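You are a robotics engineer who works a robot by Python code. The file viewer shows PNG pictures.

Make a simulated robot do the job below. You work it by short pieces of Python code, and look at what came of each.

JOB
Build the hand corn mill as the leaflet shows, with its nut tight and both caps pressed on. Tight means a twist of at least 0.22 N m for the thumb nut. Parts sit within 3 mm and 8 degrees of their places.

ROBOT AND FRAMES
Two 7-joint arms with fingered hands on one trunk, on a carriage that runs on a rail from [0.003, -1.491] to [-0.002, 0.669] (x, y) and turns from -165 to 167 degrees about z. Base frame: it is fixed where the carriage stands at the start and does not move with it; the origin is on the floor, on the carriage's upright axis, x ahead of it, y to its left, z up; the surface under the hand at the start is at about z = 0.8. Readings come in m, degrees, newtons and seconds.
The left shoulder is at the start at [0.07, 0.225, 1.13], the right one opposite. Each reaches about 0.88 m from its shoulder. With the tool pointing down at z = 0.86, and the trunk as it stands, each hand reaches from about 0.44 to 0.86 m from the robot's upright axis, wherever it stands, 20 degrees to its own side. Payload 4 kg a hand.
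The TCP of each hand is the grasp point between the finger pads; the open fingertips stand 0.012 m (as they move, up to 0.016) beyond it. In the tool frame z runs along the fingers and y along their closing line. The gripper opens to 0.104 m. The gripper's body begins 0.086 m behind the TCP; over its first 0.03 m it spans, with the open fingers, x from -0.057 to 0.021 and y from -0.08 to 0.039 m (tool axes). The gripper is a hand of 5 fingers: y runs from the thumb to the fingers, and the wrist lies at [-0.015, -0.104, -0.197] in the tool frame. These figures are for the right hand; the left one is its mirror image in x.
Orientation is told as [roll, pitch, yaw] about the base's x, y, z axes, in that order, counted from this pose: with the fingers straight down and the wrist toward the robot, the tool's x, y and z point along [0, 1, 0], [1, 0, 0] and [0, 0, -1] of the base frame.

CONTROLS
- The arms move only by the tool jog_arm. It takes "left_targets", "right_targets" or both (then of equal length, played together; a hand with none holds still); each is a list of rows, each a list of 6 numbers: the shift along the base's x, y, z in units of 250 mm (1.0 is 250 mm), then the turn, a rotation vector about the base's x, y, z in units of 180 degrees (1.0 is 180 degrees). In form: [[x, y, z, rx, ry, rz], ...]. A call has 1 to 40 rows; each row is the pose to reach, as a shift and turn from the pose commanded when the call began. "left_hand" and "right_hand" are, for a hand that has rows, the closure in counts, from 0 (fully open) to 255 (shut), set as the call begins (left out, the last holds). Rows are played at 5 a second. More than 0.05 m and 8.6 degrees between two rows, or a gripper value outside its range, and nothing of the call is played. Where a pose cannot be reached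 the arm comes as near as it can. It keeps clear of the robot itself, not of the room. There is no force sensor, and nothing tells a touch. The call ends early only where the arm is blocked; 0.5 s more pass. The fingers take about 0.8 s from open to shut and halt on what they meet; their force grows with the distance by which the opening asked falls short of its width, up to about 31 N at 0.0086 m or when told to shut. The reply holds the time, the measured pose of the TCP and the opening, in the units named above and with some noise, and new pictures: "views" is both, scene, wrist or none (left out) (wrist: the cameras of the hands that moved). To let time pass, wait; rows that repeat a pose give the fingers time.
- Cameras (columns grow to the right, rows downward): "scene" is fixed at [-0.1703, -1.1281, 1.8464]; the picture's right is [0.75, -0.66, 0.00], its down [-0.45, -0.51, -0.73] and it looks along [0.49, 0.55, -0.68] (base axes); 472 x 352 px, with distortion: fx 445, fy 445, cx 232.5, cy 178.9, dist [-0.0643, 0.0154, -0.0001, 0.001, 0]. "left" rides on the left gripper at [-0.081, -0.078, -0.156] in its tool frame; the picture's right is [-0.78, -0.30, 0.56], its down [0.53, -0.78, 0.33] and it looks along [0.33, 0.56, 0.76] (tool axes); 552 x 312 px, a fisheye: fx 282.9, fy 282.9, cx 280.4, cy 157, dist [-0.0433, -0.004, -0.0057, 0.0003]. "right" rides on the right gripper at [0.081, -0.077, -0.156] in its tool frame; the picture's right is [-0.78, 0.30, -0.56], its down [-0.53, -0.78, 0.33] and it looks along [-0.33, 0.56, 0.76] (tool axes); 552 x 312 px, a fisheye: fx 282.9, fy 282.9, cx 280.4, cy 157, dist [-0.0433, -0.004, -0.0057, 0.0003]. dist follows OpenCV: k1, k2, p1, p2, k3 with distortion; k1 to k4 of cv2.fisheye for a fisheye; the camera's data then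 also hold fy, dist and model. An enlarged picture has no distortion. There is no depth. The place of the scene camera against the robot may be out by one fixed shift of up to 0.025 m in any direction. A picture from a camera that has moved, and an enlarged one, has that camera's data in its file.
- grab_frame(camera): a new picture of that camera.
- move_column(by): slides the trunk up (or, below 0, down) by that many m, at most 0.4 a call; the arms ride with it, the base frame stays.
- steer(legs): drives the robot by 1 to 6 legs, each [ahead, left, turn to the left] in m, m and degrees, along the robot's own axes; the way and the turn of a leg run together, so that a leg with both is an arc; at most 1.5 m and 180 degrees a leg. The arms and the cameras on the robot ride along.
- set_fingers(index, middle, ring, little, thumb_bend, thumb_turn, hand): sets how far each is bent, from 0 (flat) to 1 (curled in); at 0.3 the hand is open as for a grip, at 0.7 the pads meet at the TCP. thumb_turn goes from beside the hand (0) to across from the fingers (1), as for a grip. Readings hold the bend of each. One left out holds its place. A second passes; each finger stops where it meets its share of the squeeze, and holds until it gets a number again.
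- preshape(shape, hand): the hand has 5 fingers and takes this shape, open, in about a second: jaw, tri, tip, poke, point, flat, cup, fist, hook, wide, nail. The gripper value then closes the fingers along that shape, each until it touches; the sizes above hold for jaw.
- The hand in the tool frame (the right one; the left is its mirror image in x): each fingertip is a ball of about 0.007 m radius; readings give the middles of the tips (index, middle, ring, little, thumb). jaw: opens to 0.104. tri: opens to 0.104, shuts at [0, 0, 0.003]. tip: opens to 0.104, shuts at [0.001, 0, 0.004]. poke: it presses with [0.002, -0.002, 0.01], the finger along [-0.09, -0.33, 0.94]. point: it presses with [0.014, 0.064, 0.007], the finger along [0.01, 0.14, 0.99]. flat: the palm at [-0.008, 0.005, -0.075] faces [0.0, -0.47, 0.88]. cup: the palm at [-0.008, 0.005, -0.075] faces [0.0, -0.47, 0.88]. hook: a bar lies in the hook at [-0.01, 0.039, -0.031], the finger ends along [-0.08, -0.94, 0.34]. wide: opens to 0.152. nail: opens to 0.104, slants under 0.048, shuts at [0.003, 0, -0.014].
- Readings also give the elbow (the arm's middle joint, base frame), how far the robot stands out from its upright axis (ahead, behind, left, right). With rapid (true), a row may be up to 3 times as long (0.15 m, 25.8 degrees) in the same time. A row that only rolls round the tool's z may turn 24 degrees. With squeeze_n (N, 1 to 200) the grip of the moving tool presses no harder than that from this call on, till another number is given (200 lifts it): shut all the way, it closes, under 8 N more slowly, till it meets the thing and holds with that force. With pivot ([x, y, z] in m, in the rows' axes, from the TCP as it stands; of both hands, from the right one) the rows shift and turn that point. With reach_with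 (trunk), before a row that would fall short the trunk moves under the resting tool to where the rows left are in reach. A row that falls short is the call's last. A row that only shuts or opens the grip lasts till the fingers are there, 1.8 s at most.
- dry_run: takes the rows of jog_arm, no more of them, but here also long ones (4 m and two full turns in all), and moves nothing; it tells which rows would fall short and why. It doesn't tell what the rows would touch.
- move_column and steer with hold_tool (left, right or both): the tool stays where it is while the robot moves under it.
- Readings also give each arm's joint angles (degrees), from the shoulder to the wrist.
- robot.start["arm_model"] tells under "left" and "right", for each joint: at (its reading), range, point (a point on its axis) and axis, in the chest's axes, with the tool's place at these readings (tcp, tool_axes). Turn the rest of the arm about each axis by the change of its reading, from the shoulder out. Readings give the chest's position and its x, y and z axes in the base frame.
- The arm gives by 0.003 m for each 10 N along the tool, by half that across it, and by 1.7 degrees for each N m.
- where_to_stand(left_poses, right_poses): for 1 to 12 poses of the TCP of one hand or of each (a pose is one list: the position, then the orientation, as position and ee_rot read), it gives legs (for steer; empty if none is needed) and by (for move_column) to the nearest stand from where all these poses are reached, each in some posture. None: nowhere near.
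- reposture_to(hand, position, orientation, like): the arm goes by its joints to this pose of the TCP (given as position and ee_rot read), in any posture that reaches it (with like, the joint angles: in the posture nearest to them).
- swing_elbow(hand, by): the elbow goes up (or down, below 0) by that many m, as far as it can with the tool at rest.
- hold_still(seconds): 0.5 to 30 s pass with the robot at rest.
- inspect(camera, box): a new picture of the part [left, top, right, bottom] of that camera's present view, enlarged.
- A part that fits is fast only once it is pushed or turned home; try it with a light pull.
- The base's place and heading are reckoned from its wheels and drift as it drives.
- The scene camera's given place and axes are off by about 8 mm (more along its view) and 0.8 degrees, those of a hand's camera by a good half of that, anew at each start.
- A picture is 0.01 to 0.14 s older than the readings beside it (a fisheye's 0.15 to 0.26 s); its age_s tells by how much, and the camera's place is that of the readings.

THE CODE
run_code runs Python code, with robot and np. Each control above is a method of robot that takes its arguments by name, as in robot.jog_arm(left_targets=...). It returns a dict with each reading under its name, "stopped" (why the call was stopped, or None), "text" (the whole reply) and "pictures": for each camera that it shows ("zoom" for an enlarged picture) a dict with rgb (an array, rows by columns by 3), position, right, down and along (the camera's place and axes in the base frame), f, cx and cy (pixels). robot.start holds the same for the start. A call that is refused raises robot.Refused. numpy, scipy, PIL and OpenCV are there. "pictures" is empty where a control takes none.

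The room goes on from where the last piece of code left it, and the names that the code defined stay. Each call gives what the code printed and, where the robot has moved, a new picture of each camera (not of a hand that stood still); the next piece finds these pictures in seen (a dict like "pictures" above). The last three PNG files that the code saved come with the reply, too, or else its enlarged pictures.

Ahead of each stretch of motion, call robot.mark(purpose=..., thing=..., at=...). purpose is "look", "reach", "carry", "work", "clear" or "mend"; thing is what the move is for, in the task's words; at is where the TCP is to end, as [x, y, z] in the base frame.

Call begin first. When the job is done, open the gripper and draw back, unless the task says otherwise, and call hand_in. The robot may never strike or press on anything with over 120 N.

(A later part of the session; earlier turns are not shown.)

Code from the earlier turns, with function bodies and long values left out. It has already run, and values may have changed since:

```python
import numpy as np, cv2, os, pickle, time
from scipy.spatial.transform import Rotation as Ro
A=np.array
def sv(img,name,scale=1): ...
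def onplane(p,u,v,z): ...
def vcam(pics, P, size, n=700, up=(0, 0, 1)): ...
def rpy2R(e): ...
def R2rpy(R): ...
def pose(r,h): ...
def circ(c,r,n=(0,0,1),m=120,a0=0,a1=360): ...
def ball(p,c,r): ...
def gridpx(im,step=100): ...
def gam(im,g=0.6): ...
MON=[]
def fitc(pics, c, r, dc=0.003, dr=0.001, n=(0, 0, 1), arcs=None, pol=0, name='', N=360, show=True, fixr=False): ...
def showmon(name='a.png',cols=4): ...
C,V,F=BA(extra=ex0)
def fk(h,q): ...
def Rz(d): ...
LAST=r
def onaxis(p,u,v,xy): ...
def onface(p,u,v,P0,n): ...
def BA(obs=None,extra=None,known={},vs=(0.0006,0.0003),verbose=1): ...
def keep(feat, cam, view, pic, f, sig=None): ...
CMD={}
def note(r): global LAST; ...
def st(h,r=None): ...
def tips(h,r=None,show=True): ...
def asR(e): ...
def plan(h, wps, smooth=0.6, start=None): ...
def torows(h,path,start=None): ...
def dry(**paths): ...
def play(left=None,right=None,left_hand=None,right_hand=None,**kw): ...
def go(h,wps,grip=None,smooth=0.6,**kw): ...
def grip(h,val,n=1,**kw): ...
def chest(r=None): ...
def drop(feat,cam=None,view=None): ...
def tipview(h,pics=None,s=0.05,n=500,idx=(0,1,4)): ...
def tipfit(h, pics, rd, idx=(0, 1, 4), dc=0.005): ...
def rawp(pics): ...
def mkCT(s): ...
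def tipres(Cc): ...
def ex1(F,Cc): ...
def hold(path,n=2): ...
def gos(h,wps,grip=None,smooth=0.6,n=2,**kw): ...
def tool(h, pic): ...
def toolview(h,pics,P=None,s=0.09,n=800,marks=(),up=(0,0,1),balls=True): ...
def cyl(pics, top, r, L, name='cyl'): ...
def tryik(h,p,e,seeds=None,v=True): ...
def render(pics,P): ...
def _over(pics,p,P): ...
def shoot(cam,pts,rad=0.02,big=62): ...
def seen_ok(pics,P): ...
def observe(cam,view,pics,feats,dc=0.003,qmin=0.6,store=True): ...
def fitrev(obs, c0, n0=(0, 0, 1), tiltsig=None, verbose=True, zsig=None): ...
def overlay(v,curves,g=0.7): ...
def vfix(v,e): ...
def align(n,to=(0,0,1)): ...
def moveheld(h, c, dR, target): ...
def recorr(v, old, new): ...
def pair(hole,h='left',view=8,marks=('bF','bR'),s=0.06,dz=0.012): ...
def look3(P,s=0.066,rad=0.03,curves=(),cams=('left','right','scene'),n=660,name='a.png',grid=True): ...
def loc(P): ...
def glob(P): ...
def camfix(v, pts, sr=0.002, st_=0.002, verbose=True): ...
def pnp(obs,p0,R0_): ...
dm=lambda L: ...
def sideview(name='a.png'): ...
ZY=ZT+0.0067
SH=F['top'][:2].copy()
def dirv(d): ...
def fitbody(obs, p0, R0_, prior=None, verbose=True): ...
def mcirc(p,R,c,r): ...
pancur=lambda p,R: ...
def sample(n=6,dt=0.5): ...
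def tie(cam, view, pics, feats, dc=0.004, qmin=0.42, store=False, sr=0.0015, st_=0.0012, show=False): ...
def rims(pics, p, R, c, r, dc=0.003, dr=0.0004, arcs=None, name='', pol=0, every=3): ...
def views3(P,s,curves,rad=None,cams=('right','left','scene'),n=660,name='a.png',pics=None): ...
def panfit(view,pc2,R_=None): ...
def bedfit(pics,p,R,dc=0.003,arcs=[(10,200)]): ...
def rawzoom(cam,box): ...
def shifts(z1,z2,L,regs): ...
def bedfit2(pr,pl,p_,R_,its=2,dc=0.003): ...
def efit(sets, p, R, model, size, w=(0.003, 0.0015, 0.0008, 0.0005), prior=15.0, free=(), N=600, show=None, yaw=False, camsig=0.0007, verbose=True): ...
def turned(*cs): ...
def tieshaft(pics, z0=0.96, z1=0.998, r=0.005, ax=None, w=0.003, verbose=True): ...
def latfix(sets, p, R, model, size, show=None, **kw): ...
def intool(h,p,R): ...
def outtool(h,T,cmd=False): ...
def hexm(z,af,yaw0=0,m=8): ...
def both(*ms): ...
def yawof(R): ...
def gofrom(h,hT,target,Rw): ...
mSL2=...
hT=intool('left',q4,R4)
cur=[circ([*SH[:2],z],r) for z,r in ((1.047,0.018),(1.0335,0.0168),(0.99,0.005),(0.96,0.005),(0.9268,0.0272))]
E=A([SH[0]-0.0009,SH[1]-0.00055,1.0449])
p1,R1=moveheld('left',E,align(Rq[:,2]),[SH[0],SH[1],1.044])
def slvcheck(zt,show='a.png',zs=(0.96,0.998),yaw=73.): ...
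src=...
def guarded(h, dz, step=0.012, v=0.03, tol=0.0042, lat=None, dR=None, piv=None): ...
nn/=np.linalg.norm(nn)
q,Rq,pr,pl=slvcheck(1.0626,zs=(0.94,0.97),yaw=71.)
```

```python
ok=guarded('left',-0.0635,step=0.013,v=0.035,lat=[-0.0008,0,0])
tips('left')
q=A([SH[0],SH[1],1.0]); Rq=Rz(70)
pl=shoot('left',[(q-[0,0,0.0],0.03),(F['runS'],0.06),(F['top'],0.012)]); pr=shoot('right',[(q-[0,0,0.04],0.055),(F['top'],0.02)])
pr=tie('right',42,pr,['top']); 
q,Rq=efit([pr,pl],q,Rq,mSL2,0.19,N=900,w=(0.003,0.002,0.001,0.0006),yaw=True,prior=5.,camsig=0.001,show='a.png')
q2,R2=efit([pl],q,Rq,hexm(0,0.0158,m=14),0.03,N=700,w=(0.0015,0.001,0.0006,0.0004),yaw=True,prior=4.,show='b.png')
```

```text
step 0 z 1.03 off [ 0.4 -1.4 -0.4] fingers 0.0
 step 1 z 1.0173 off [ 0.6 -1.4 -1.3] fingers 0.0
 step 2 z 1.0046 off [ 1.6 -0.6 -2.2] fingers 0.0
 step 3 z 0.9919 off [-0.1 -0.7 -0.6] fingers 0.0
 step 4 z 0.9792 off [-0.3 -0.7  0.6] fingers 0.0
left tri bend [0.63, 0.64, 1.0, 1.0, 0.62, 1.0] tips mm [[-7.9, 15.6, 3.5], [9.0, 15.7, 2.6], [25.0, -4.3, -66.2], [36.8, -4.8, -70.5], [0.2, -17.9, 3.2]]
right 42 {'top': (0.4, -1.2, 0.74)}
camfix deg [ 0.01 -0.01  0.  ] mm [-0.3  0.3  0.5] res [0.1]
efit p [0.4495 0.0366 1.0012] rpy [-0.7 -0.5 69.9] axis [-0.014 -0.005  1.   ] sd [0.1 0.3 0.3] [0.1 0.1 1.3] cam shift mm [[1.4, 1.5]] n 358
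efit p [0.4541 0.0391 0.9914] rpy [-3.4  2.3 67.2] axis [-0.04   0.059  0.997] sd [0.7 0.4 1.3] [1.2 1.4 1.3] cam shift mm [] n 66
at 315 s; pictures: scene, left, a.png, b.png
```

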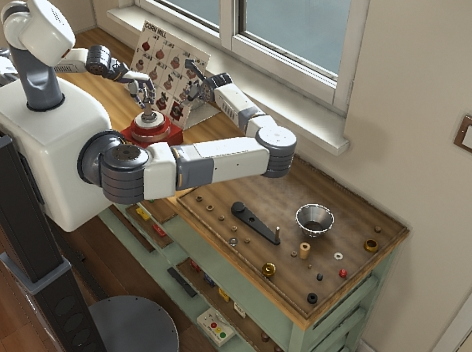

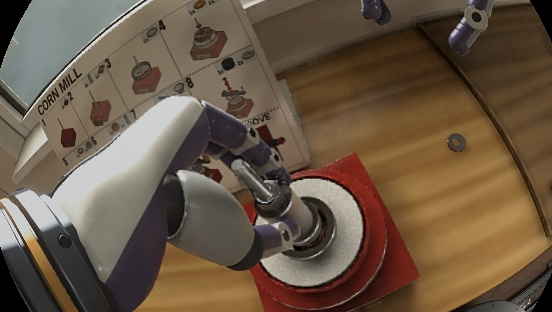

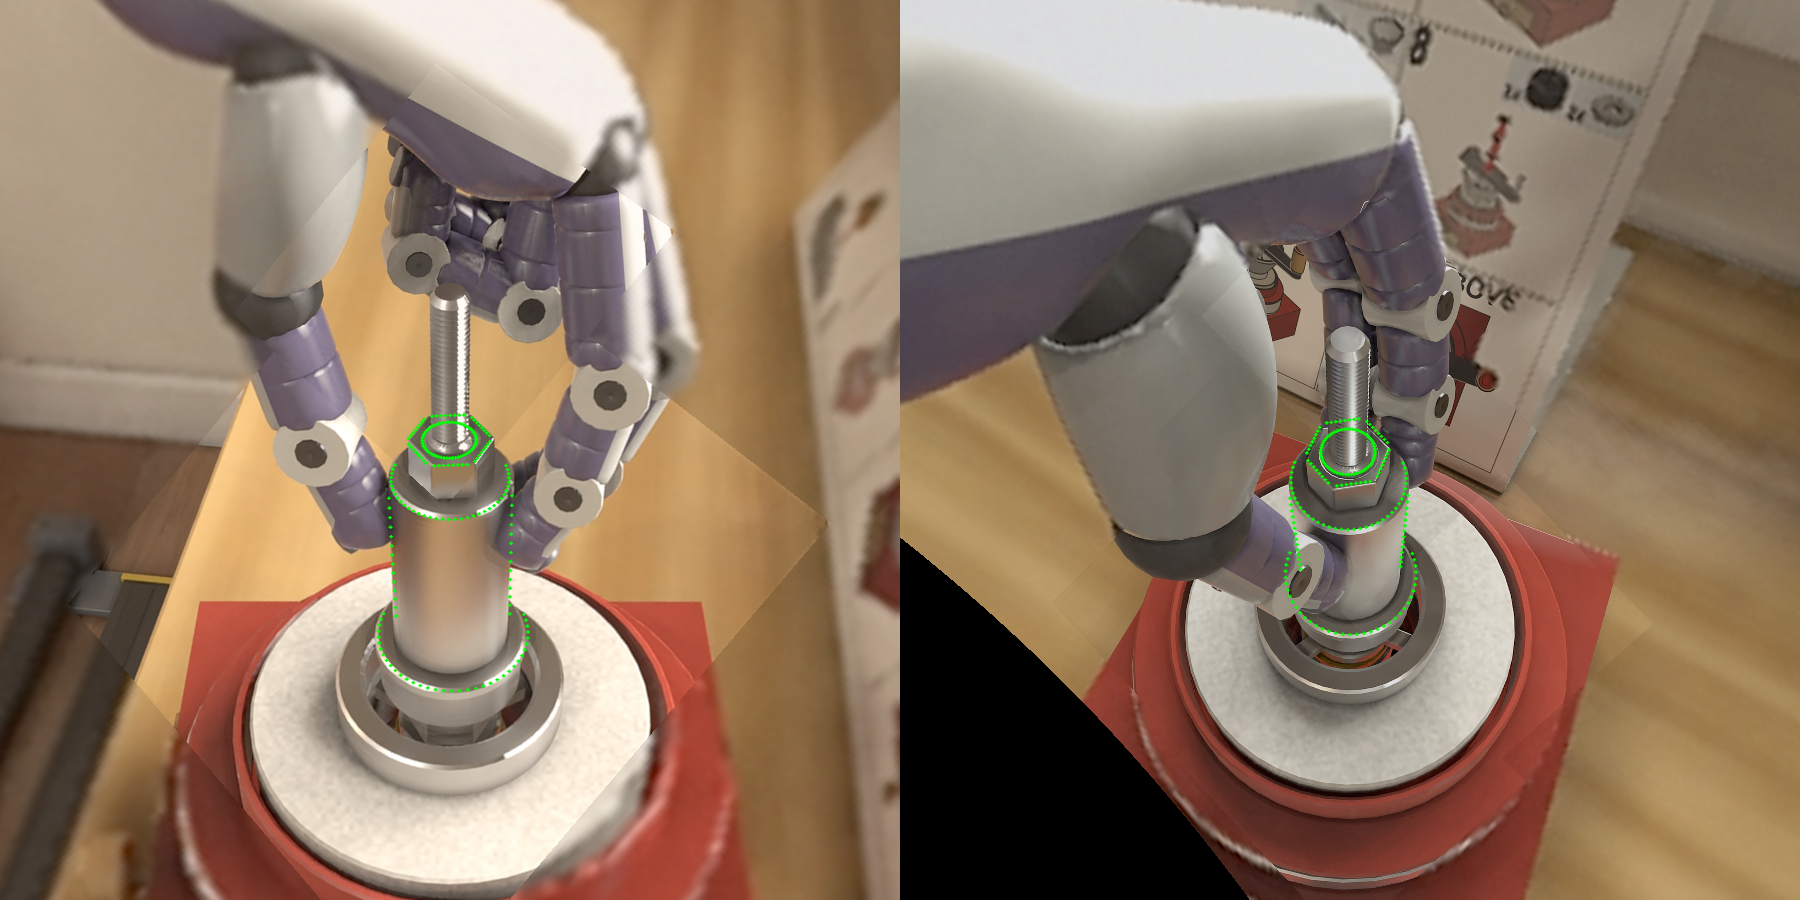

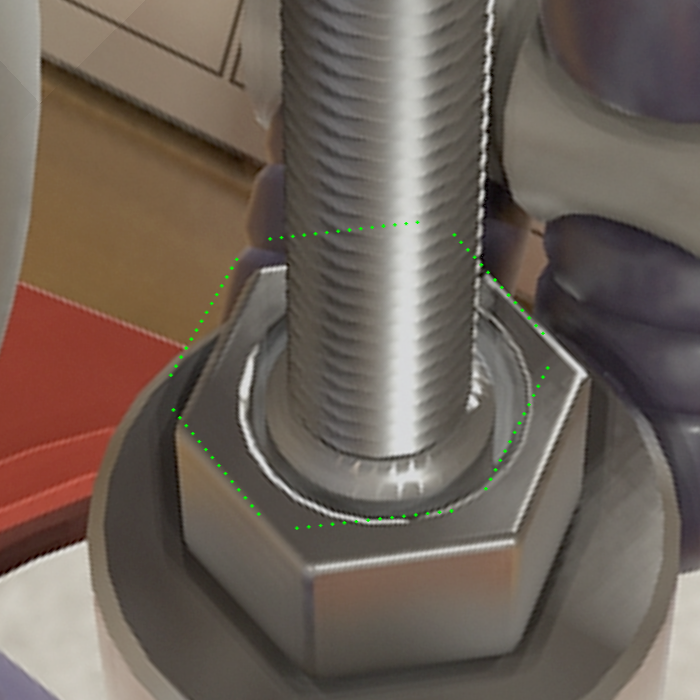

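```python
v=vcam(pl,q,0.03,700); cs=A([onplane(v,u,w,1.0005) for u,w in ((178,430),(310,570),(516,541),(586,376),(258,268))]); d=np.diff(cs[:4],axis=0); print('sleeve edges',np.degrees(np.arctan2(d[:,1],d[:,0]))%60)
pr2=shoot('right',[(A([*SH[:2],0.92]),0.022),(q,0.015)])
vA=vcam(pr2,A([*SH[:2],0.918]),0.05,800); vB=vcam(pr2,q-[0,0,0.004],0.035,800)
def hexlines(z0,z1,af,yw,c=SH):
    rc=af/np.sqrt(3); return [A([[c[0]+rc*np.cos(a),c[1]+rc*np.sin(a),z] for z in (z0,z1)]) for a in np.radians(yw+60*np.arange(6))]
sv(np.hstack([overlay(vA,hexlines(0.9126,0.9206,0.020,8)),overlay(vB,hexlines(0.989,1.0,0.016,8))]),'a.png')
```

```text
sleeve edges [11.7961 11.552  11.0461]
at 315 s; pictures: a.png
```

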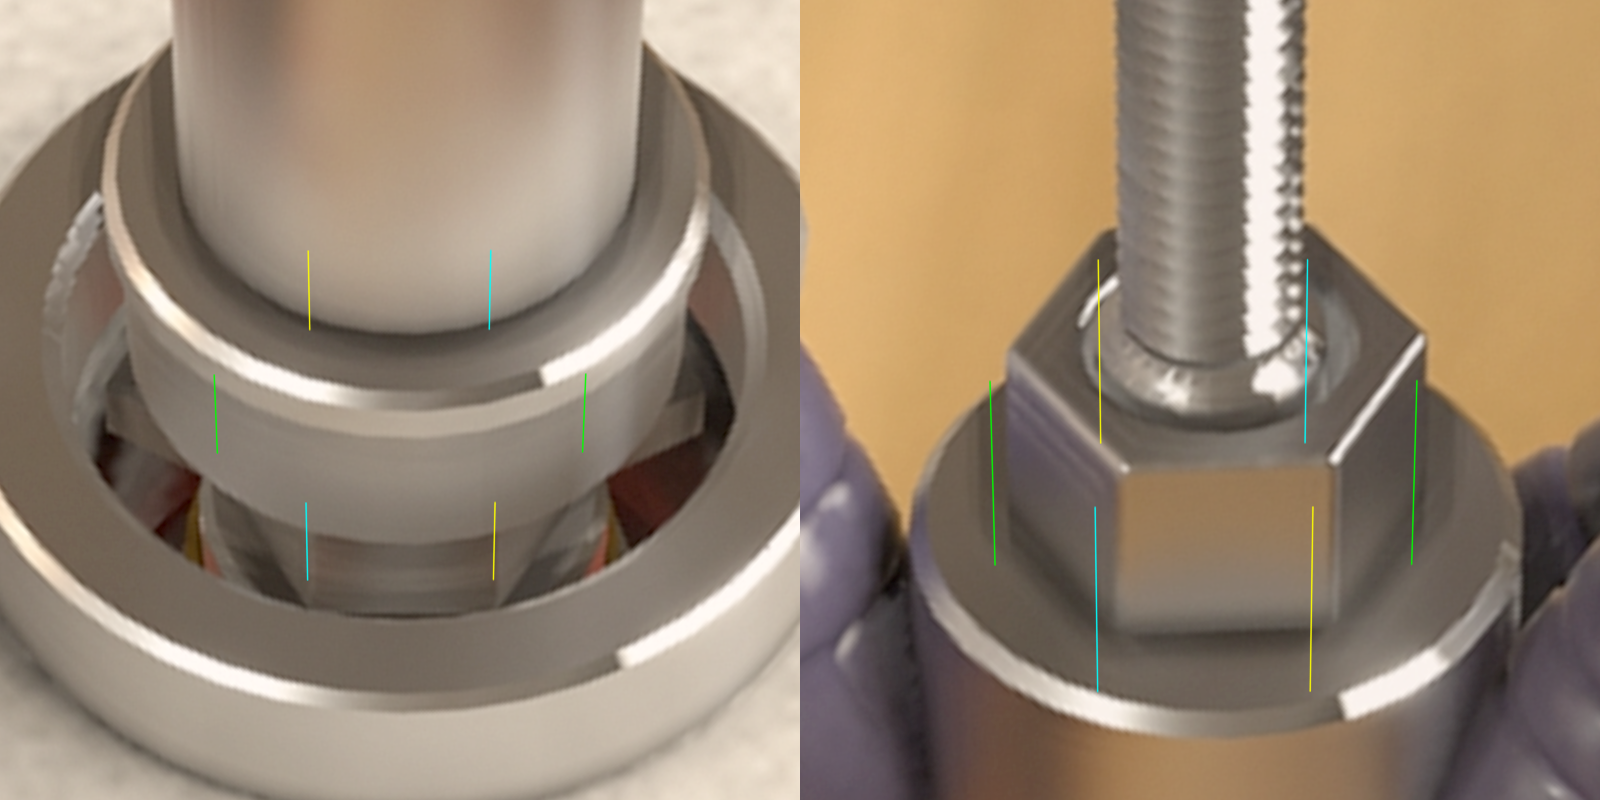

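```python
p1,R1=moveheld('left',A([SH[0],SH[1],1.0]),Rz(-3.4),[SH[0],SH[1],0.998])
play(left=plan('left',[(p1,R1,0.01,10.)],smooth=0.2))
ok=guarded('left',-0.0105,step=0.0055,v=0.015); tips('left')
q=A([SH[0],SH[1],0.9885]); Rq=Rz(68)
pl=shoot('left',[(q-[0,0,0.0],0.03),(F['runS'],0.06),(F['top'],0.012)]); pr=shoot('right',[(q-[0,0,0.04],0.055),(F['top'],0.02)])
pr=tie('right',43,pr,['top']); 
q,Rq=efit([pr,pl],q,Rq,mSL2,0.19,N=900,w=(0.003,0.002,0.001,0.0006),yaw=True,prior=5.,camsig=0.001,show='a.png')
```

```text
left t 316.2 [0.4507, 0.0364, 0.9766] [-15.1, -1.3, 3.5] open 0.0203 off mm [ 1.1  0.4 -0.6] deg [0.3 0.  0. ] q [49.9, 74.6, -57.2, 126.5, 57.9, -54.8, 55.8] elbow [0.0852, 0.2891, 1.1592] chest z 1.2206
 step 0 z 0.972 off [ 0.8  0.3 -0.7] fingers 1.4
 step 1 z 0.9667 off [ 0.4  0.5 -0.8] fingers 1.5
left tri bend [0.63, 0.64, 1.0, 1.0, 0.62, 1.0] tips mm [[-9.2, 16.2, 3.8], [9.0, 15.7, 2.6], [25.0, -4.3, -66.2], [36.8, -4.8, -70.5], [0.2, -17.9, 3.2]]
right 43 {'top': (0.4, -1.0, 0.78)}
camfix deg [ 0.   -0.01  0.  ] mm [-0.3  0.3  0.4] res [0.1]
efit p [0.4496 0.0351 0.9876] rpy [-0.8  0.7 67.3] axis [-0.007  0.017  1.   ] sd [0.  0.2 0.2] [0.1 0.1 1.1] cam shift mm [[-0.6, 0.1]] n 357
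at 318 s; pictures: scene, left, a.png
```

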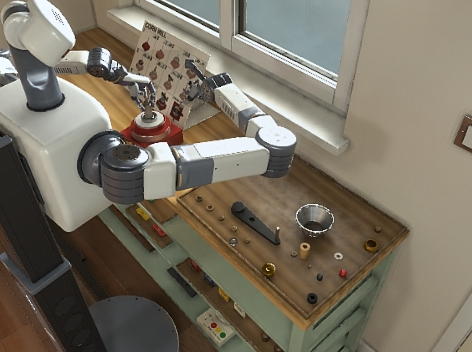

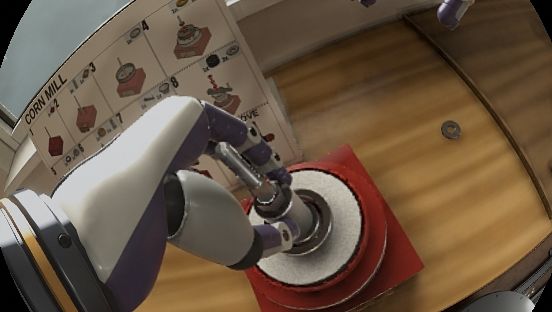

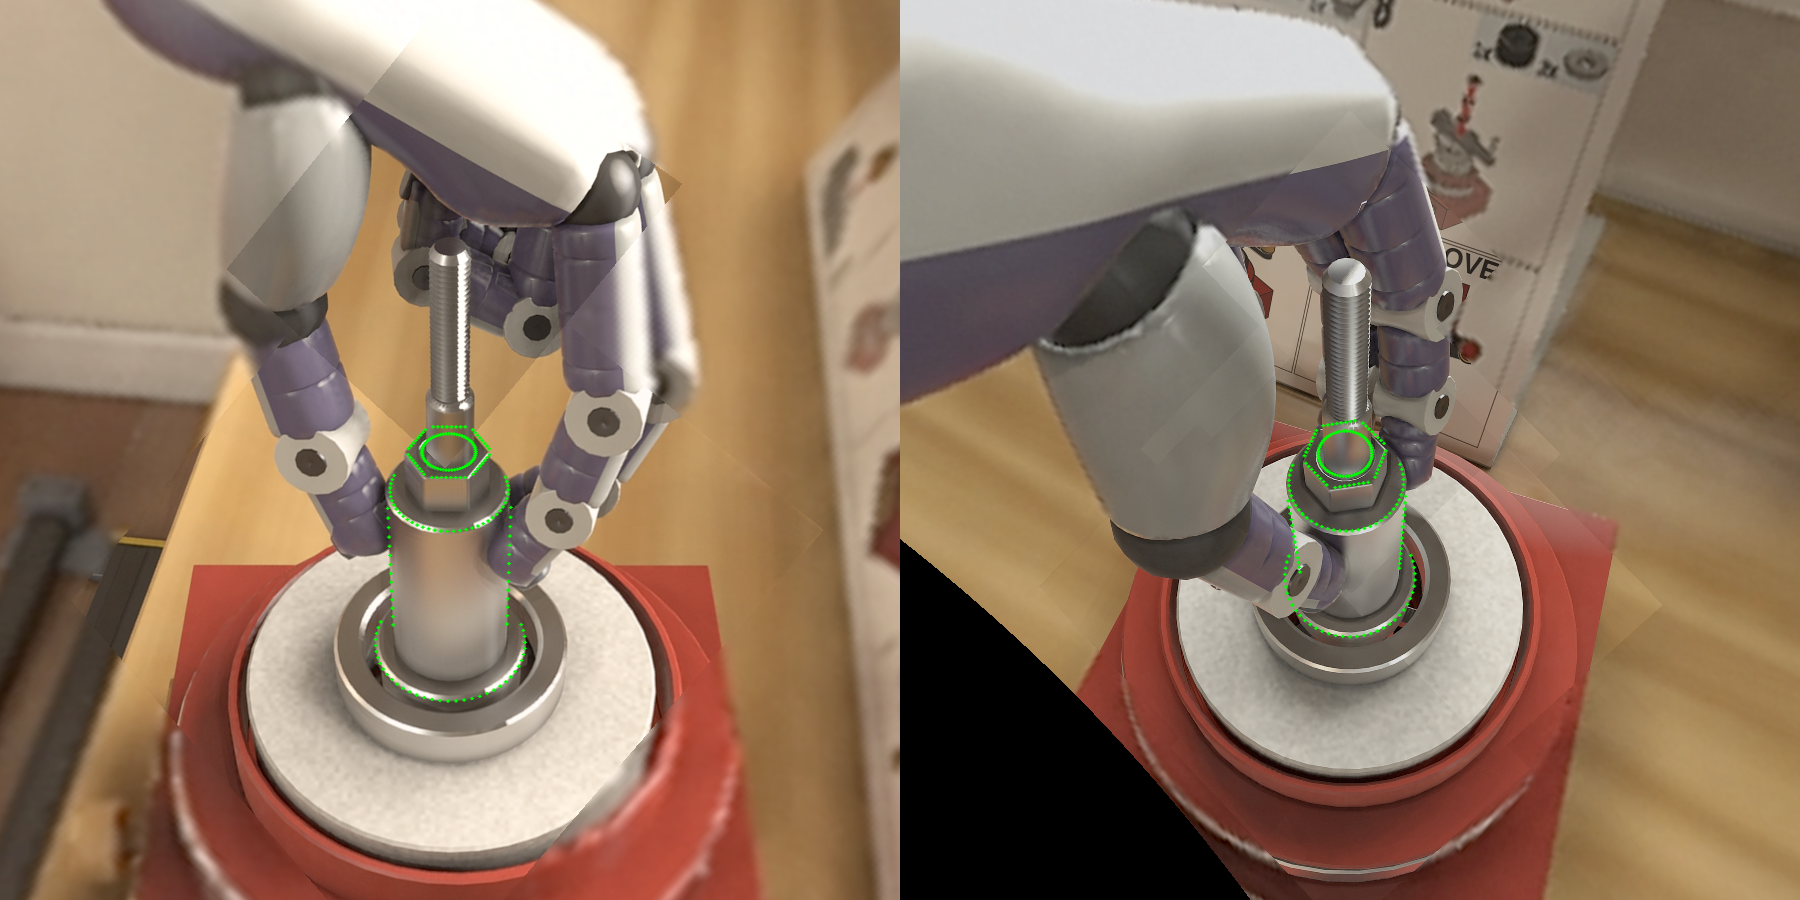

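```python
robot.mark(purpose='clear',thing='drive sleeve',at=[0.45,0.22,1.02])
grip('left',128,2)
p0,R0l=CMD['left']
col=A([0.6498,-0.7886,0.8245]); Rg=rpy2R([28,0,0]); ph=A([col[0]-0.004,col[1]-0.01,0.868])
pathL=plan('left',[(p0+[0,0.012,0.004],None,0.04),(p0+[0,0.06,0.02],None,0.1),((0.45,0.22,1.02),(-40,0,0),0.18)])
pathR=hold(plan('right',[((0.56,-0.40,1.0),(36,0,18),0.22),((0.63,-0.74,0.92),Rg,0.22),(ph,Rg,0.12)],smooth=0.8),3)
robot.mark(purpose='reach',thing='brass collar',at=[col[0],col[1],0.82])
if dry(left=pathL) and dry(right=pathR+plan('right',[(ph-[0,0,0.05],Rg,0.1)],start=pathR[-1])):
    play(left=pathL,right=pathR)
    q=A([SH[0],SH[1],0.986])
    pl=shoot('left',[(q-[0,0,0.03],0.06),(F['top'],0.012),(F['cup1'],0.012),(F['cup2'],0.012),(col,0.03)]); pl=tie('left',44,pl,['top','cup1','cup2'])
    q,Rq=efit([pl],q,Rz(68),mSL2,0.15,N=800,w=(0.003,0.002,0.001,0.0006),yaw=True,prior=2.,show='a.png')
    pr=shoot('right',[(col,0.035)]); ps=shoot('scene',[(col,0.03)])
    sv(np.hstack([gridpx(gam(vcam(p,col-[0,0,0.008],0.065,650)['rgb'],0.6)) for p in (pr,pl,ps)]),'b.png')
```

```text
left t 319.6 [0.45, 0.0365, 0.9659] [-15.1, -1.3, 3.5] open 0.052 off mm [ 0.4  0.5 -0.8] deg [0.3 0.  0. ] q [48.7, 74.4, -57.8, 126.2, 56.3, -53.7, 56.3] elbow [0.0823, 0.2872, 1.1571] chest z 1.2206
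left tri bend [0.5, 0.5, 0.95, 0.96, 0.49, 1.0] tips mm [[-8.7, 32.7, 3.7], [8.9, 33.2, 2.8], [25.5, -6.6, -56.3], [36.2, -9.4, -61.4], [-0.7, -35.5, 3.2]]
dry left 11 every row is in reach
dry right 32 every row is in reach
left t 324.9 [0.4494, 0.2179, 1.0193] [-40.0, -0.1, -0.3] open 0.052 off mm [-0.6 -2.1 -0.7] deg [-0.  -0.1 -0.3] q [45.8, 85.5, -52.3, 87.4, 134.0, -53.1, -12.0] elbow [0.0317, 0.2974, 1.1972] chest z 1.2184
right t 324.9 [0.6447, -0.7982, 0.8681] [28.1, 0.1, 0.3] open 0.0515 off mm [-1.1  0.4  0.1] deg [0.1 0.1 0.3] q [59.0, 67.5, -79.5, 39.9, 145.0, -50.6, -38.2] elbow [0.2681, -0.7738, 1.1429] chest z 1.2184
left 44 {'top': (-1.2, 2.1, 0.92), 'cup1': (-1.3, 2.8, 0.59), 'cup2': (-1.4, 3.0, 0.62)}
camfix deg [ 0.04  0.01 -0.06] mm [ 0.5 -0.6  0.7] res [0.1 0.  0.1]
efit p [0.4503 0.0341 0.9866] rpy [-0.   0.4 67.4] axis [0.002 0.006 1.   ] sd [0.2 0.7 0.6] [0.2 0.1 1.4] cam shift mm [] n 180
at 325 s; pictures: scene, right, left, a.png, b.png
```

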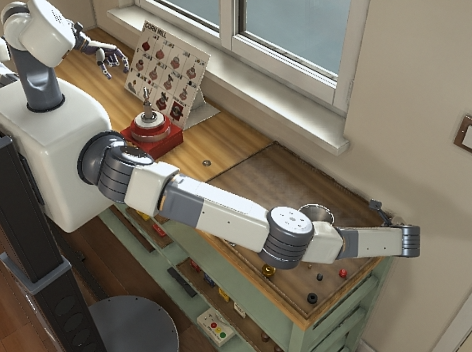

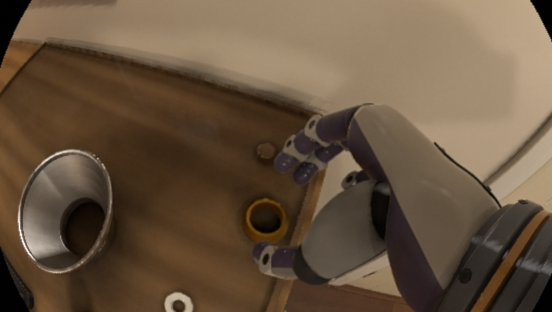

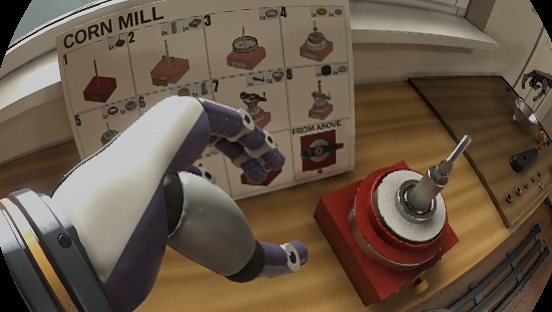

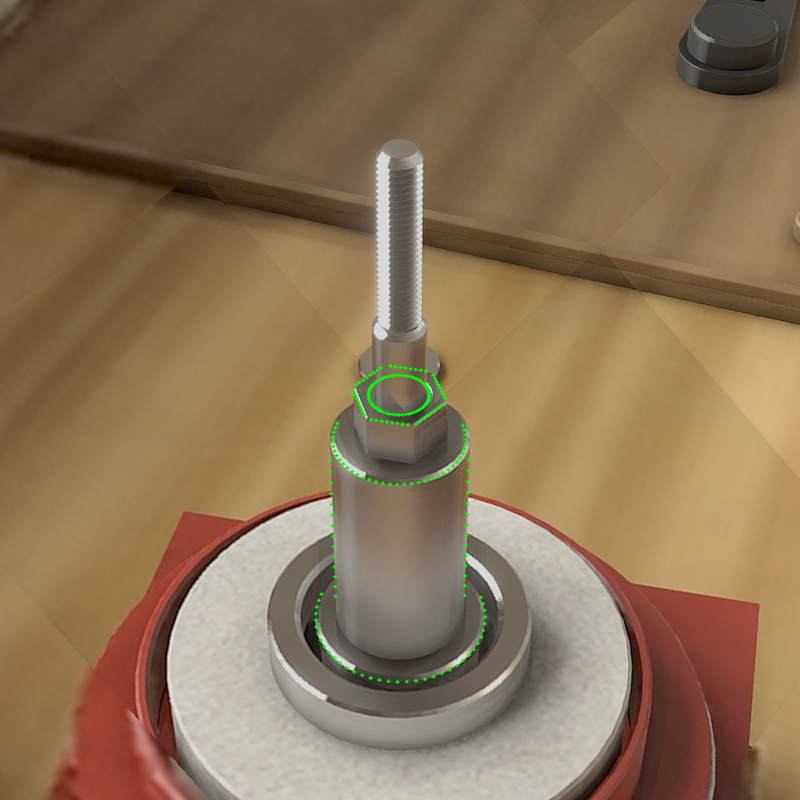

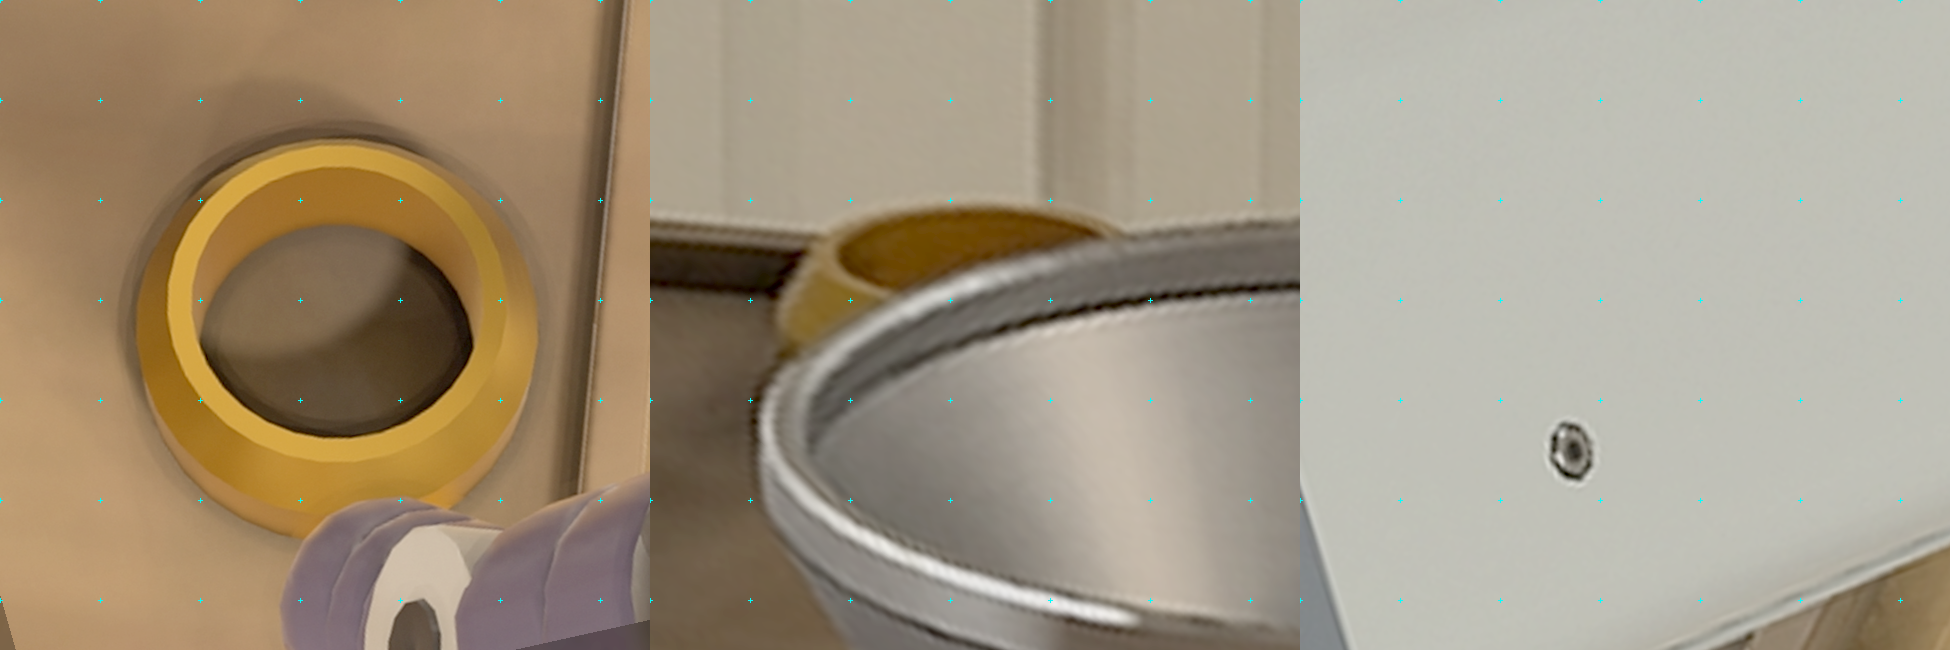

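```python
F['slvS']=A([SH[0],SH[1],0.9866])
mCOL=turned((0,0.0141,'all'),(0,0.0165,'all'),(-0.009,0.020,(-120,120)),(-0.016,0.0141,(120,240)))
q,_=efit([pr],col,np.eye(3),mCOL,0.06,N=800,w=(0.002,0.001,0.0006),prior=0.01,show='b.png')
f=fitc(pr,col,0.0141,0.003,0.0004); MON.clear(); print(f['c'],f['r'])
pm,_=pose(LAST,'right'); dofs=CMD['right'][0]-pm
Rg=rpy2R([25,0,0]); cg=A([f['c'][0],f['c'][1],ZY+0.0082]); pg=cg-Rg@A([0.0004,-0.0005,0.004]); p1=pg+dofs*A([1,1,0]); print(p1)
note(robot.preshape(shape='tip',hand='right'))
r=gos('right',[(p1+[0,0,0.03],Rg,0.05),(p1+[0,0,0.001],Rg,0.04)],grip=118,n=3); T=tips('right')
pr=shoot('right',[(col,0.04)]); f=fitc(pr,col,0.0141,0.003,0.0004); MON.clear()
p,R=pose(LAST,'right'); print('tips about the collar top',((p+T[[0,4]]@R.T-f['c'])*1000).round(1))
v=vcam(pr,col-[0,0,0.005],0.09,800); sv(overlay(v,[ball(v,p+R@T[0],0.007),ball(v,p+R@T[4],0.007)]),'a.png')
```

```text
efit p [ 0.6498 -0.7898  0.8242] rpy [-0. -0. -0.] axis [-0.  0.  1.] sd [0.1 0.  0.4] [0. 0. 0.] cam shift mm [] n 195
[ 0.6496 -0.7898  0.8245] 0.014073419815811455
[ 0.6512 -0.7923  0.8202]
right t 328.5 [0.6506, -0.7926, 0.8215] [25.4, 0.0, 0.1] open 0.0536 off mm [-0.6 -0.3  0.3] deg [0.4 0.  0.1] q [53.3, 62.2, -74.0, 34.7, 142.7, -48.0, -41.9] elbow [0.2849, -0.7558, 1.1139] chest z 1.2177
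right tip bend [0.49, 0.93, 0.95, 0.96, 0.51, 1.0] tips mm [[-0.5, 35.6, 3.8], [-8.1, -4.1, -47.5], [-24.9, -7.1, -56.2], [-35.9, -8.2, -62.1], [0.1, -35.6, 2.5]]
tips about the collar top [[ 37.   -3.2  -6.6]
 [-34.2  -3.3  -5.2]]
at 329 s; pictures: scene, right, b.png, a.png
```

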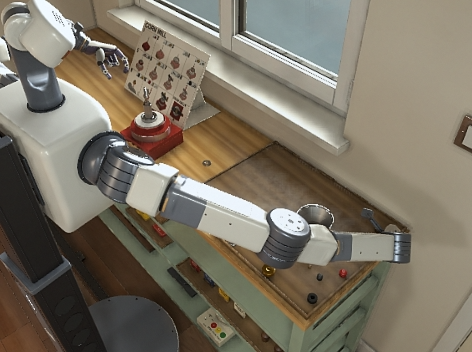

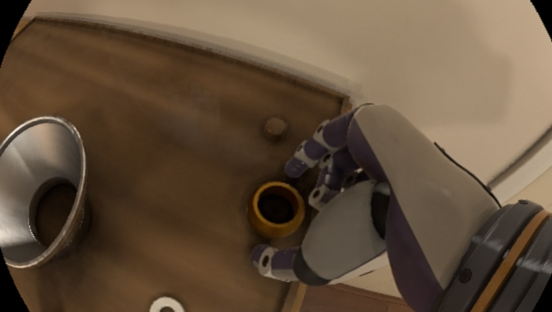

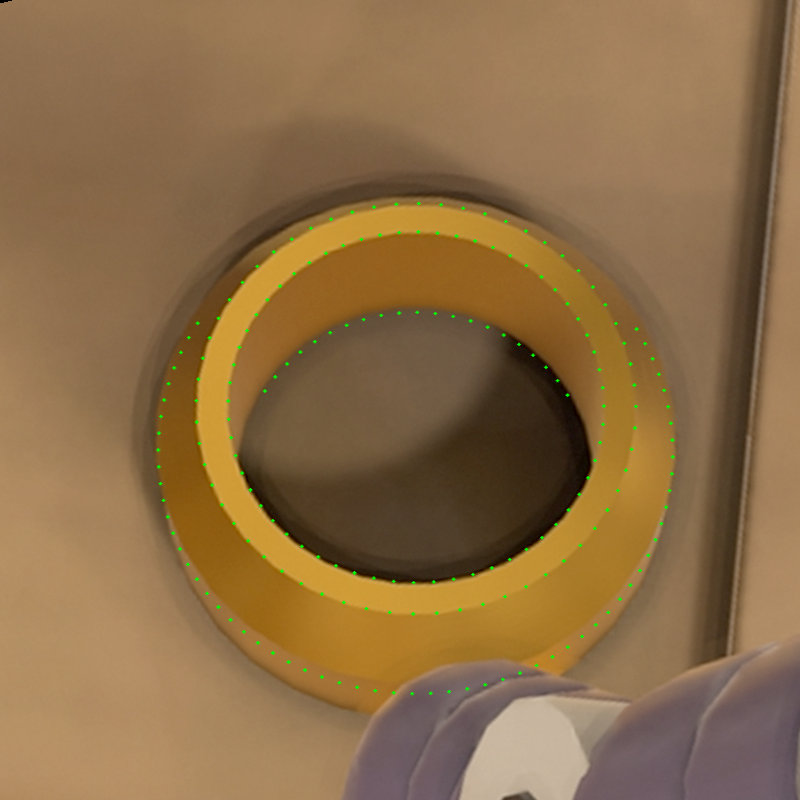

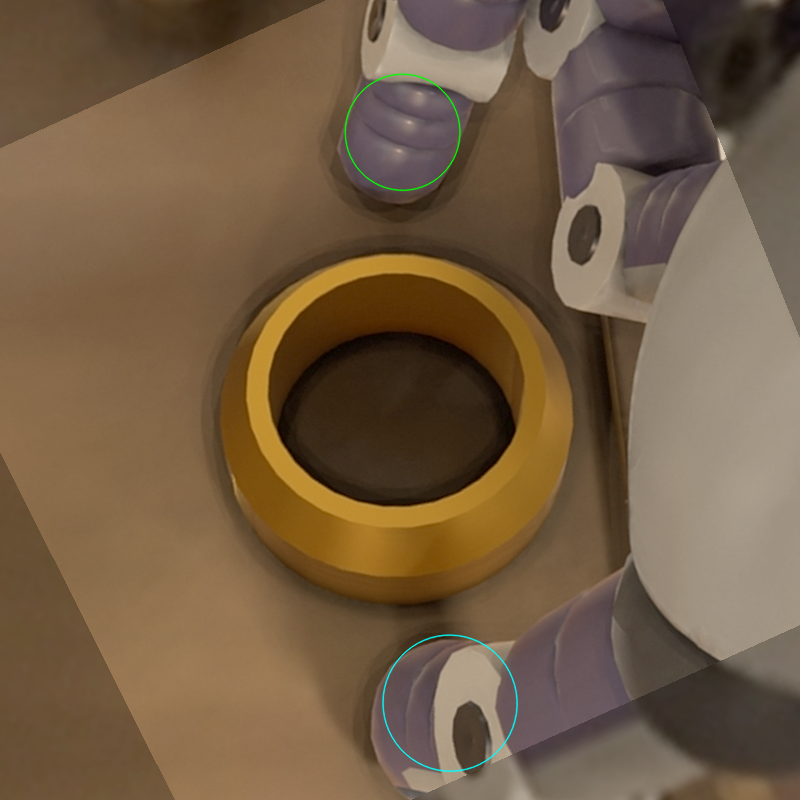

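```python
q,_=efit([pr],f['c'],np.eye(3),mCOL,0.06,N=800,w=(0.002,0.001,0.0006),prior=0.01)
d=(p+T[[0,4]]@R.T-q); print((d*1000).round(1))
sh=A([-d[:,0].mean(),-d[:,1].mean()-0.0005,-0.0086-d[0,2]]); print(sh)
p1=CMD['right'][0]+sh
play(right=hold(plan('right',[(p1,Rg,0.01)],smooth=0.2),1))
grip('right',255,8,squeeze_n=10); T=tips('right',show=False)
pm,Rm=pose(LAST,'right'); hT=(Rm.T@(q-p-sh),Rm.T)
robot.mark(purpose='carry',thing='brass collar',at=[SH[0],SH[1],0.94])
r=gos('right',[(p1+[0,0,0.012],Rg,0.03),(p1+[-0.01,0.01,0.045],Rg,0.08)],n=4); T=tips('right')
q,Rq=outtool('right',hT); pr=shoot('right',[(q,0.04)])
q,Rq=efit([pr],q,Rq,mCOL,0.08,N=800,w=(0.003,0.002,0.001,0.0006),show='a.png')
print(hT[0]); hT=intool('right',q,Rq); print(hT[0]); p,R=pose(LAST,'right'); print(((p+T[[0,4]]@R.T-q)@Rq*1000).round(1))
```

```text
efit p [ 0.6494 -0.7882  0.8243] rpy [-0. -0. -0.] axis [-0.  0.  1.] sd [0.1 0.  0.3] [0. 0. 0.] cam shift mm [] n 186
[[ 36.8  -3.2  -6.4]
 [-34.4  -3.3  -5. ]]
[-0.0012  0.0027 -0.0022]
right t 329.4 [0.6495, -0.7906, 0.8199] [25.3, 0.1, 0.1] open 0.0548 off mm [-0.5 -1.1  0.9] deg [0.3 0.1 0.1] q [53.0, 62.3, -73.9, 35.3, 142.6, -47.6, -41.6] elbow [0.2817, -0.7579, 1.1185] chest z 1.2178
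right t 331.6 [0.649, -0.7892, 0.8204] [25.4, 0.1, 0.1] open 0.0348 off mm [-1.   0.3  1.4] deg [0.4 0.1 0.1] q [52.8, 62.5, -73.9, 35.7, 142.6, -47.5, -41.5] elbow [0.2837, -0.7586, 1.116] chest z 1.2177
right tip bend [0.59, 0.97, 0.99, 1.0, 0.55, 1.0] tips mm [[0.7, 20.8, 4.3], [-9.4, -4.1, -53.3], [-24.7, -7.0, -61.7], [-36.2, -7.0, -67.0], [0.3, -27.0, 2.3]]
right t 334.1 [0.6391, -0.7787, 0.8632] [25.4, 0.0, 0.1] open 0.0337 off mm [-0.9  0.8 -0.8] deg [0.4 0.  0.1] q [55.2, 71.2, -75.1, 51.3, 137.4, -43.6, -31.8] elbow [0.2511, -0.7875, 1.1452] chest z 1.2184
right tip bend [0.58, 1.0, 1.0, 1.0, 0.56, 1.0] tips mm [[0.4, 21.7, 4.2], [-8.8, -1.0, -59.0], [-25.5, -4.0, -65.5], [-36.6, -5.2, -70.2], [0.3, -27.0, 2.3]]
efit p [ 0.6385 -0.7799  0.8666] rpy [ 0.3 -2.5 -0. ] axis [-0.044 -0.005  0.999] sd [0.1 0.  0.3] [0.3 0.2 0.1] cam shift mm [] n 184
[ 0.0036 -0.     -0.0038]
[ 0.0004 -0.0006 -0.0036]
[[ 21.9   3.3  -8. ]
 [-26.7   2.4  -4.2]]
at 334 s; pictures: scene, right, a.png
```

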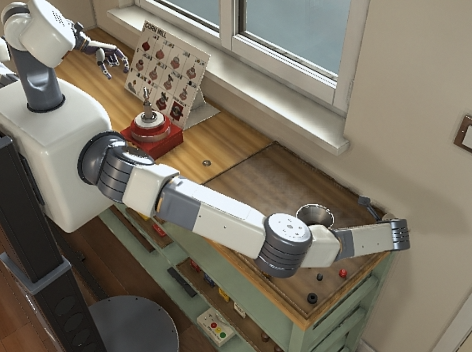

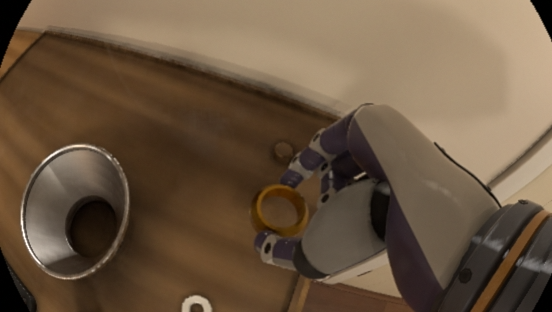

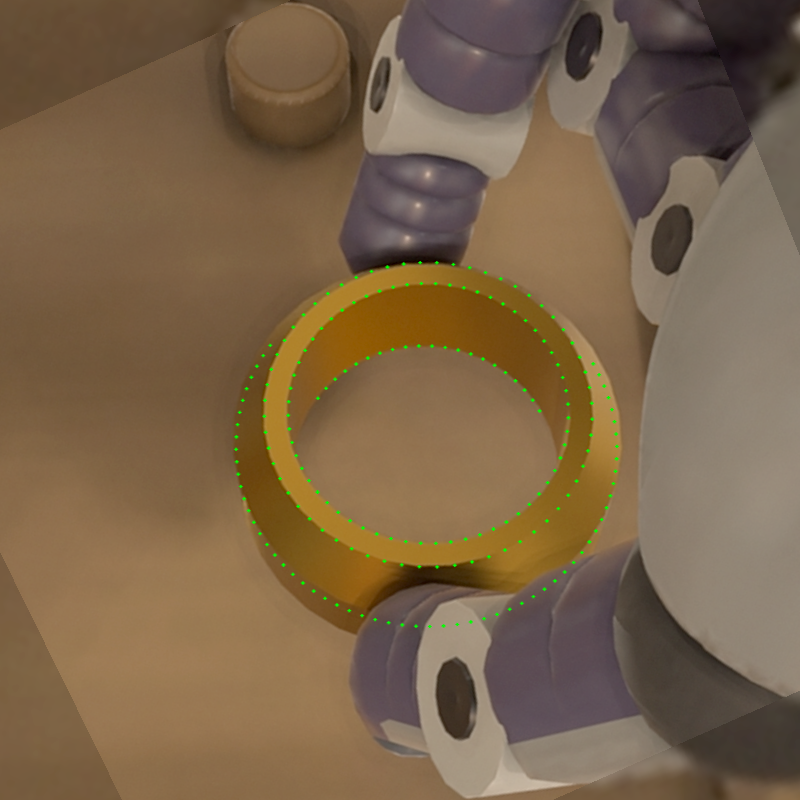

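```python
pt_,Rt_=tool('right',pr[0]); print('tool from the picture',pt_,'reading',LAST['right_position'],np.degrees(Ro.from_matrix(Rt_@pose(LAST,'right')[1].T).as_rotvec()))
def intool2(h,pics,p,R):
    pm,Rm=tool(h,pics[0]); return Rm.T@(p-pm),Rm.T@R
hT=intool2('right',pr,q,Rq); print(hT[0])
pt,Rt=gofrom('right',hT,[SH[0],SH[1],1.068],Rz(15)); print(pt,R2rpy(Rt))
path=hold(plan('right',[((0.61,-0.70,0.94),None,0.18),((0.52,-0.30,1.06),Rt,0.22),(pt+[0.005,-0.05,0.006],Rt,0.22),(pt+[0,0,0.003],Rt,0.12),(pt-[0,0,0.02],Rt,0.06),(pt-[0,0,0.05],Rt,0.06)],smooth=0.6),3)
if dry(right=path+plan('right',[(pt-[0,0,0.12],Rt,0.2)],start=path[-1])):
    play(right=path); tips('right')
    q,Rq=outtool('right',hT)
    pr=shoot('right',[(q,0.035),(F['top'],0.015),(F['slvS']-[0,0,0.03],0.03)]); pl=shoot('left',[(q,0.035),(F['top'],0.012),(F['slvS']-[0,0,0.03],0.03)])
    pl=tieshaft(pl,0.945,0.965,r=0.0135); pr=tie('right',45,pr,['top']); showmon('b.png')
    q,Rq=efit([pl,pr],q,Rq,mCOL,0.1,N=900,w=(0.003,0.002,0.001,0.0006),show='a.png',camsig=0.001)
```

```text
tool from the picture [ 0.6407 -0.7804  0.8635] reading [0.6391, -0.7787, 0.8632] [ 0.0037 -0.2064  0.1415]
[ 0.0019 -0.0021 -0.0026]
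[0.452  0.0347 1.0648] [25.1457  2.3235 15.2364]
dry right 38 every row is in reach
right t 340.8 [0.451, 0.0329, 1.0135] [25.3, 2.3, 15.2] open 0.0338 off mm [-1.  -1.8 -1.3] deg [ 0.2  0.  -0. ] q [84.3, -3.2, -89.7, 91.0, 47.8, -68.7, 102.6] elbow [0.4286, -0.4048, 1.1878] chest z 1.2197
right tip bend [0.59, 1.0, 1.0, 1.0, 0.56, 1.0] tips mm [[0.4, 21.7, 4.2], [-8.8, -1.0, -59.0], [-25.5, -4.0, -65.5], [-36.6, -5.2, -70.2], [0.3, -27.0, 2.3]]
shaft seen -0.5 mm along [0.94 0.34 0.  ]
right 45 {'top': (-0.6, -1.7, 0.57)}
camfix deg [ 0.01 -0.01  0.  ] mm [0.4 1.5 0.3] res [0.1]
efit p [0.4498 0.0322 1.0164] rpy [ 0.9 -0.2 15. ] axis [ 0.001 -0.016  1.   ] sd [0.1 0.3 0.3] [0.2 0.2 0.1] cam shift mm [[-2.1, 0.7]] n 314
at 341 s; pictures: scene, right, b.png, a.png
```

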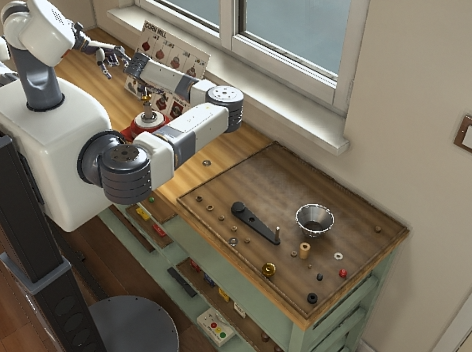

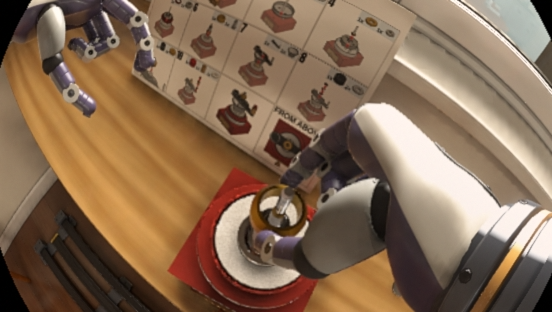

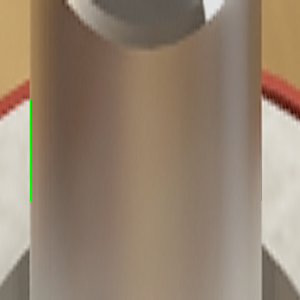

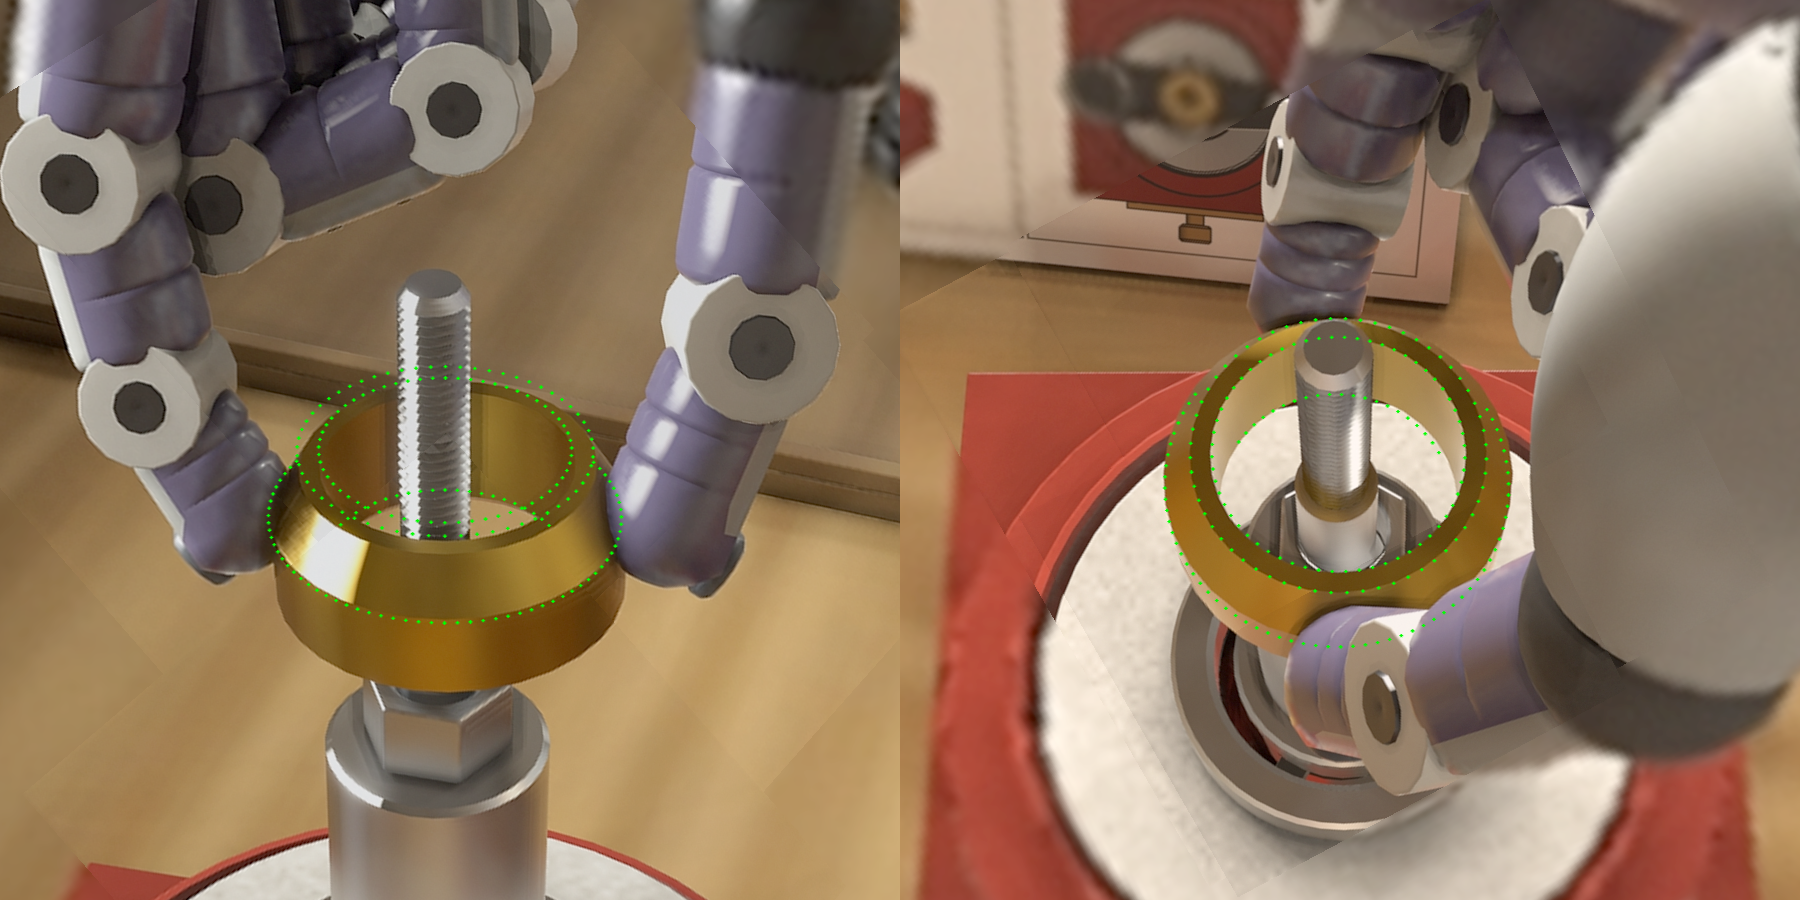

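```python
pl=tieshaft(pl,1.028,1.037,r=0.0039); pr=tieshaft(pr,1.015,1.034,r=0.0039); _=tieshaft(pl,0.945,0.965,r=0.0135); showmon('b.png')
xy=latfix([pl,pr],q-[0,0,0.0015],Rq,mCOL,0.07,N=900,w=(0.0015,0.001,0.0006),show='a.png')
```

```text
shaft seen 0.1 mm along [0.94 0.34 0.  ]
shaft seen -0.1 mm along [-0.15  0.99  0.  ]
shaft seen -0.1 mm along [0.94 0.34 0.  ]
efit p [0.4494 0.0323 1.0144] rpy [-0.9  1.1 15. ] axis [0.015 0.02  1.   ] sd [0.2 0.6 0.5] [0.2 0.2 0.1] cam shift mm [] n 156
efit p [0.4485 0.0318 1.0169] rpy [ 3.1  1.1 15. ] axis [ 0.032 -0.047  0.998] sd [0.2 0.1 0.5] [0.6 0.5 0.1] cam shift mm [] n 114
crossed [0.4496 0.0319] from shaft mm [-0.3 -2.8]
at 341 s; pictures: b.png, a.png
```

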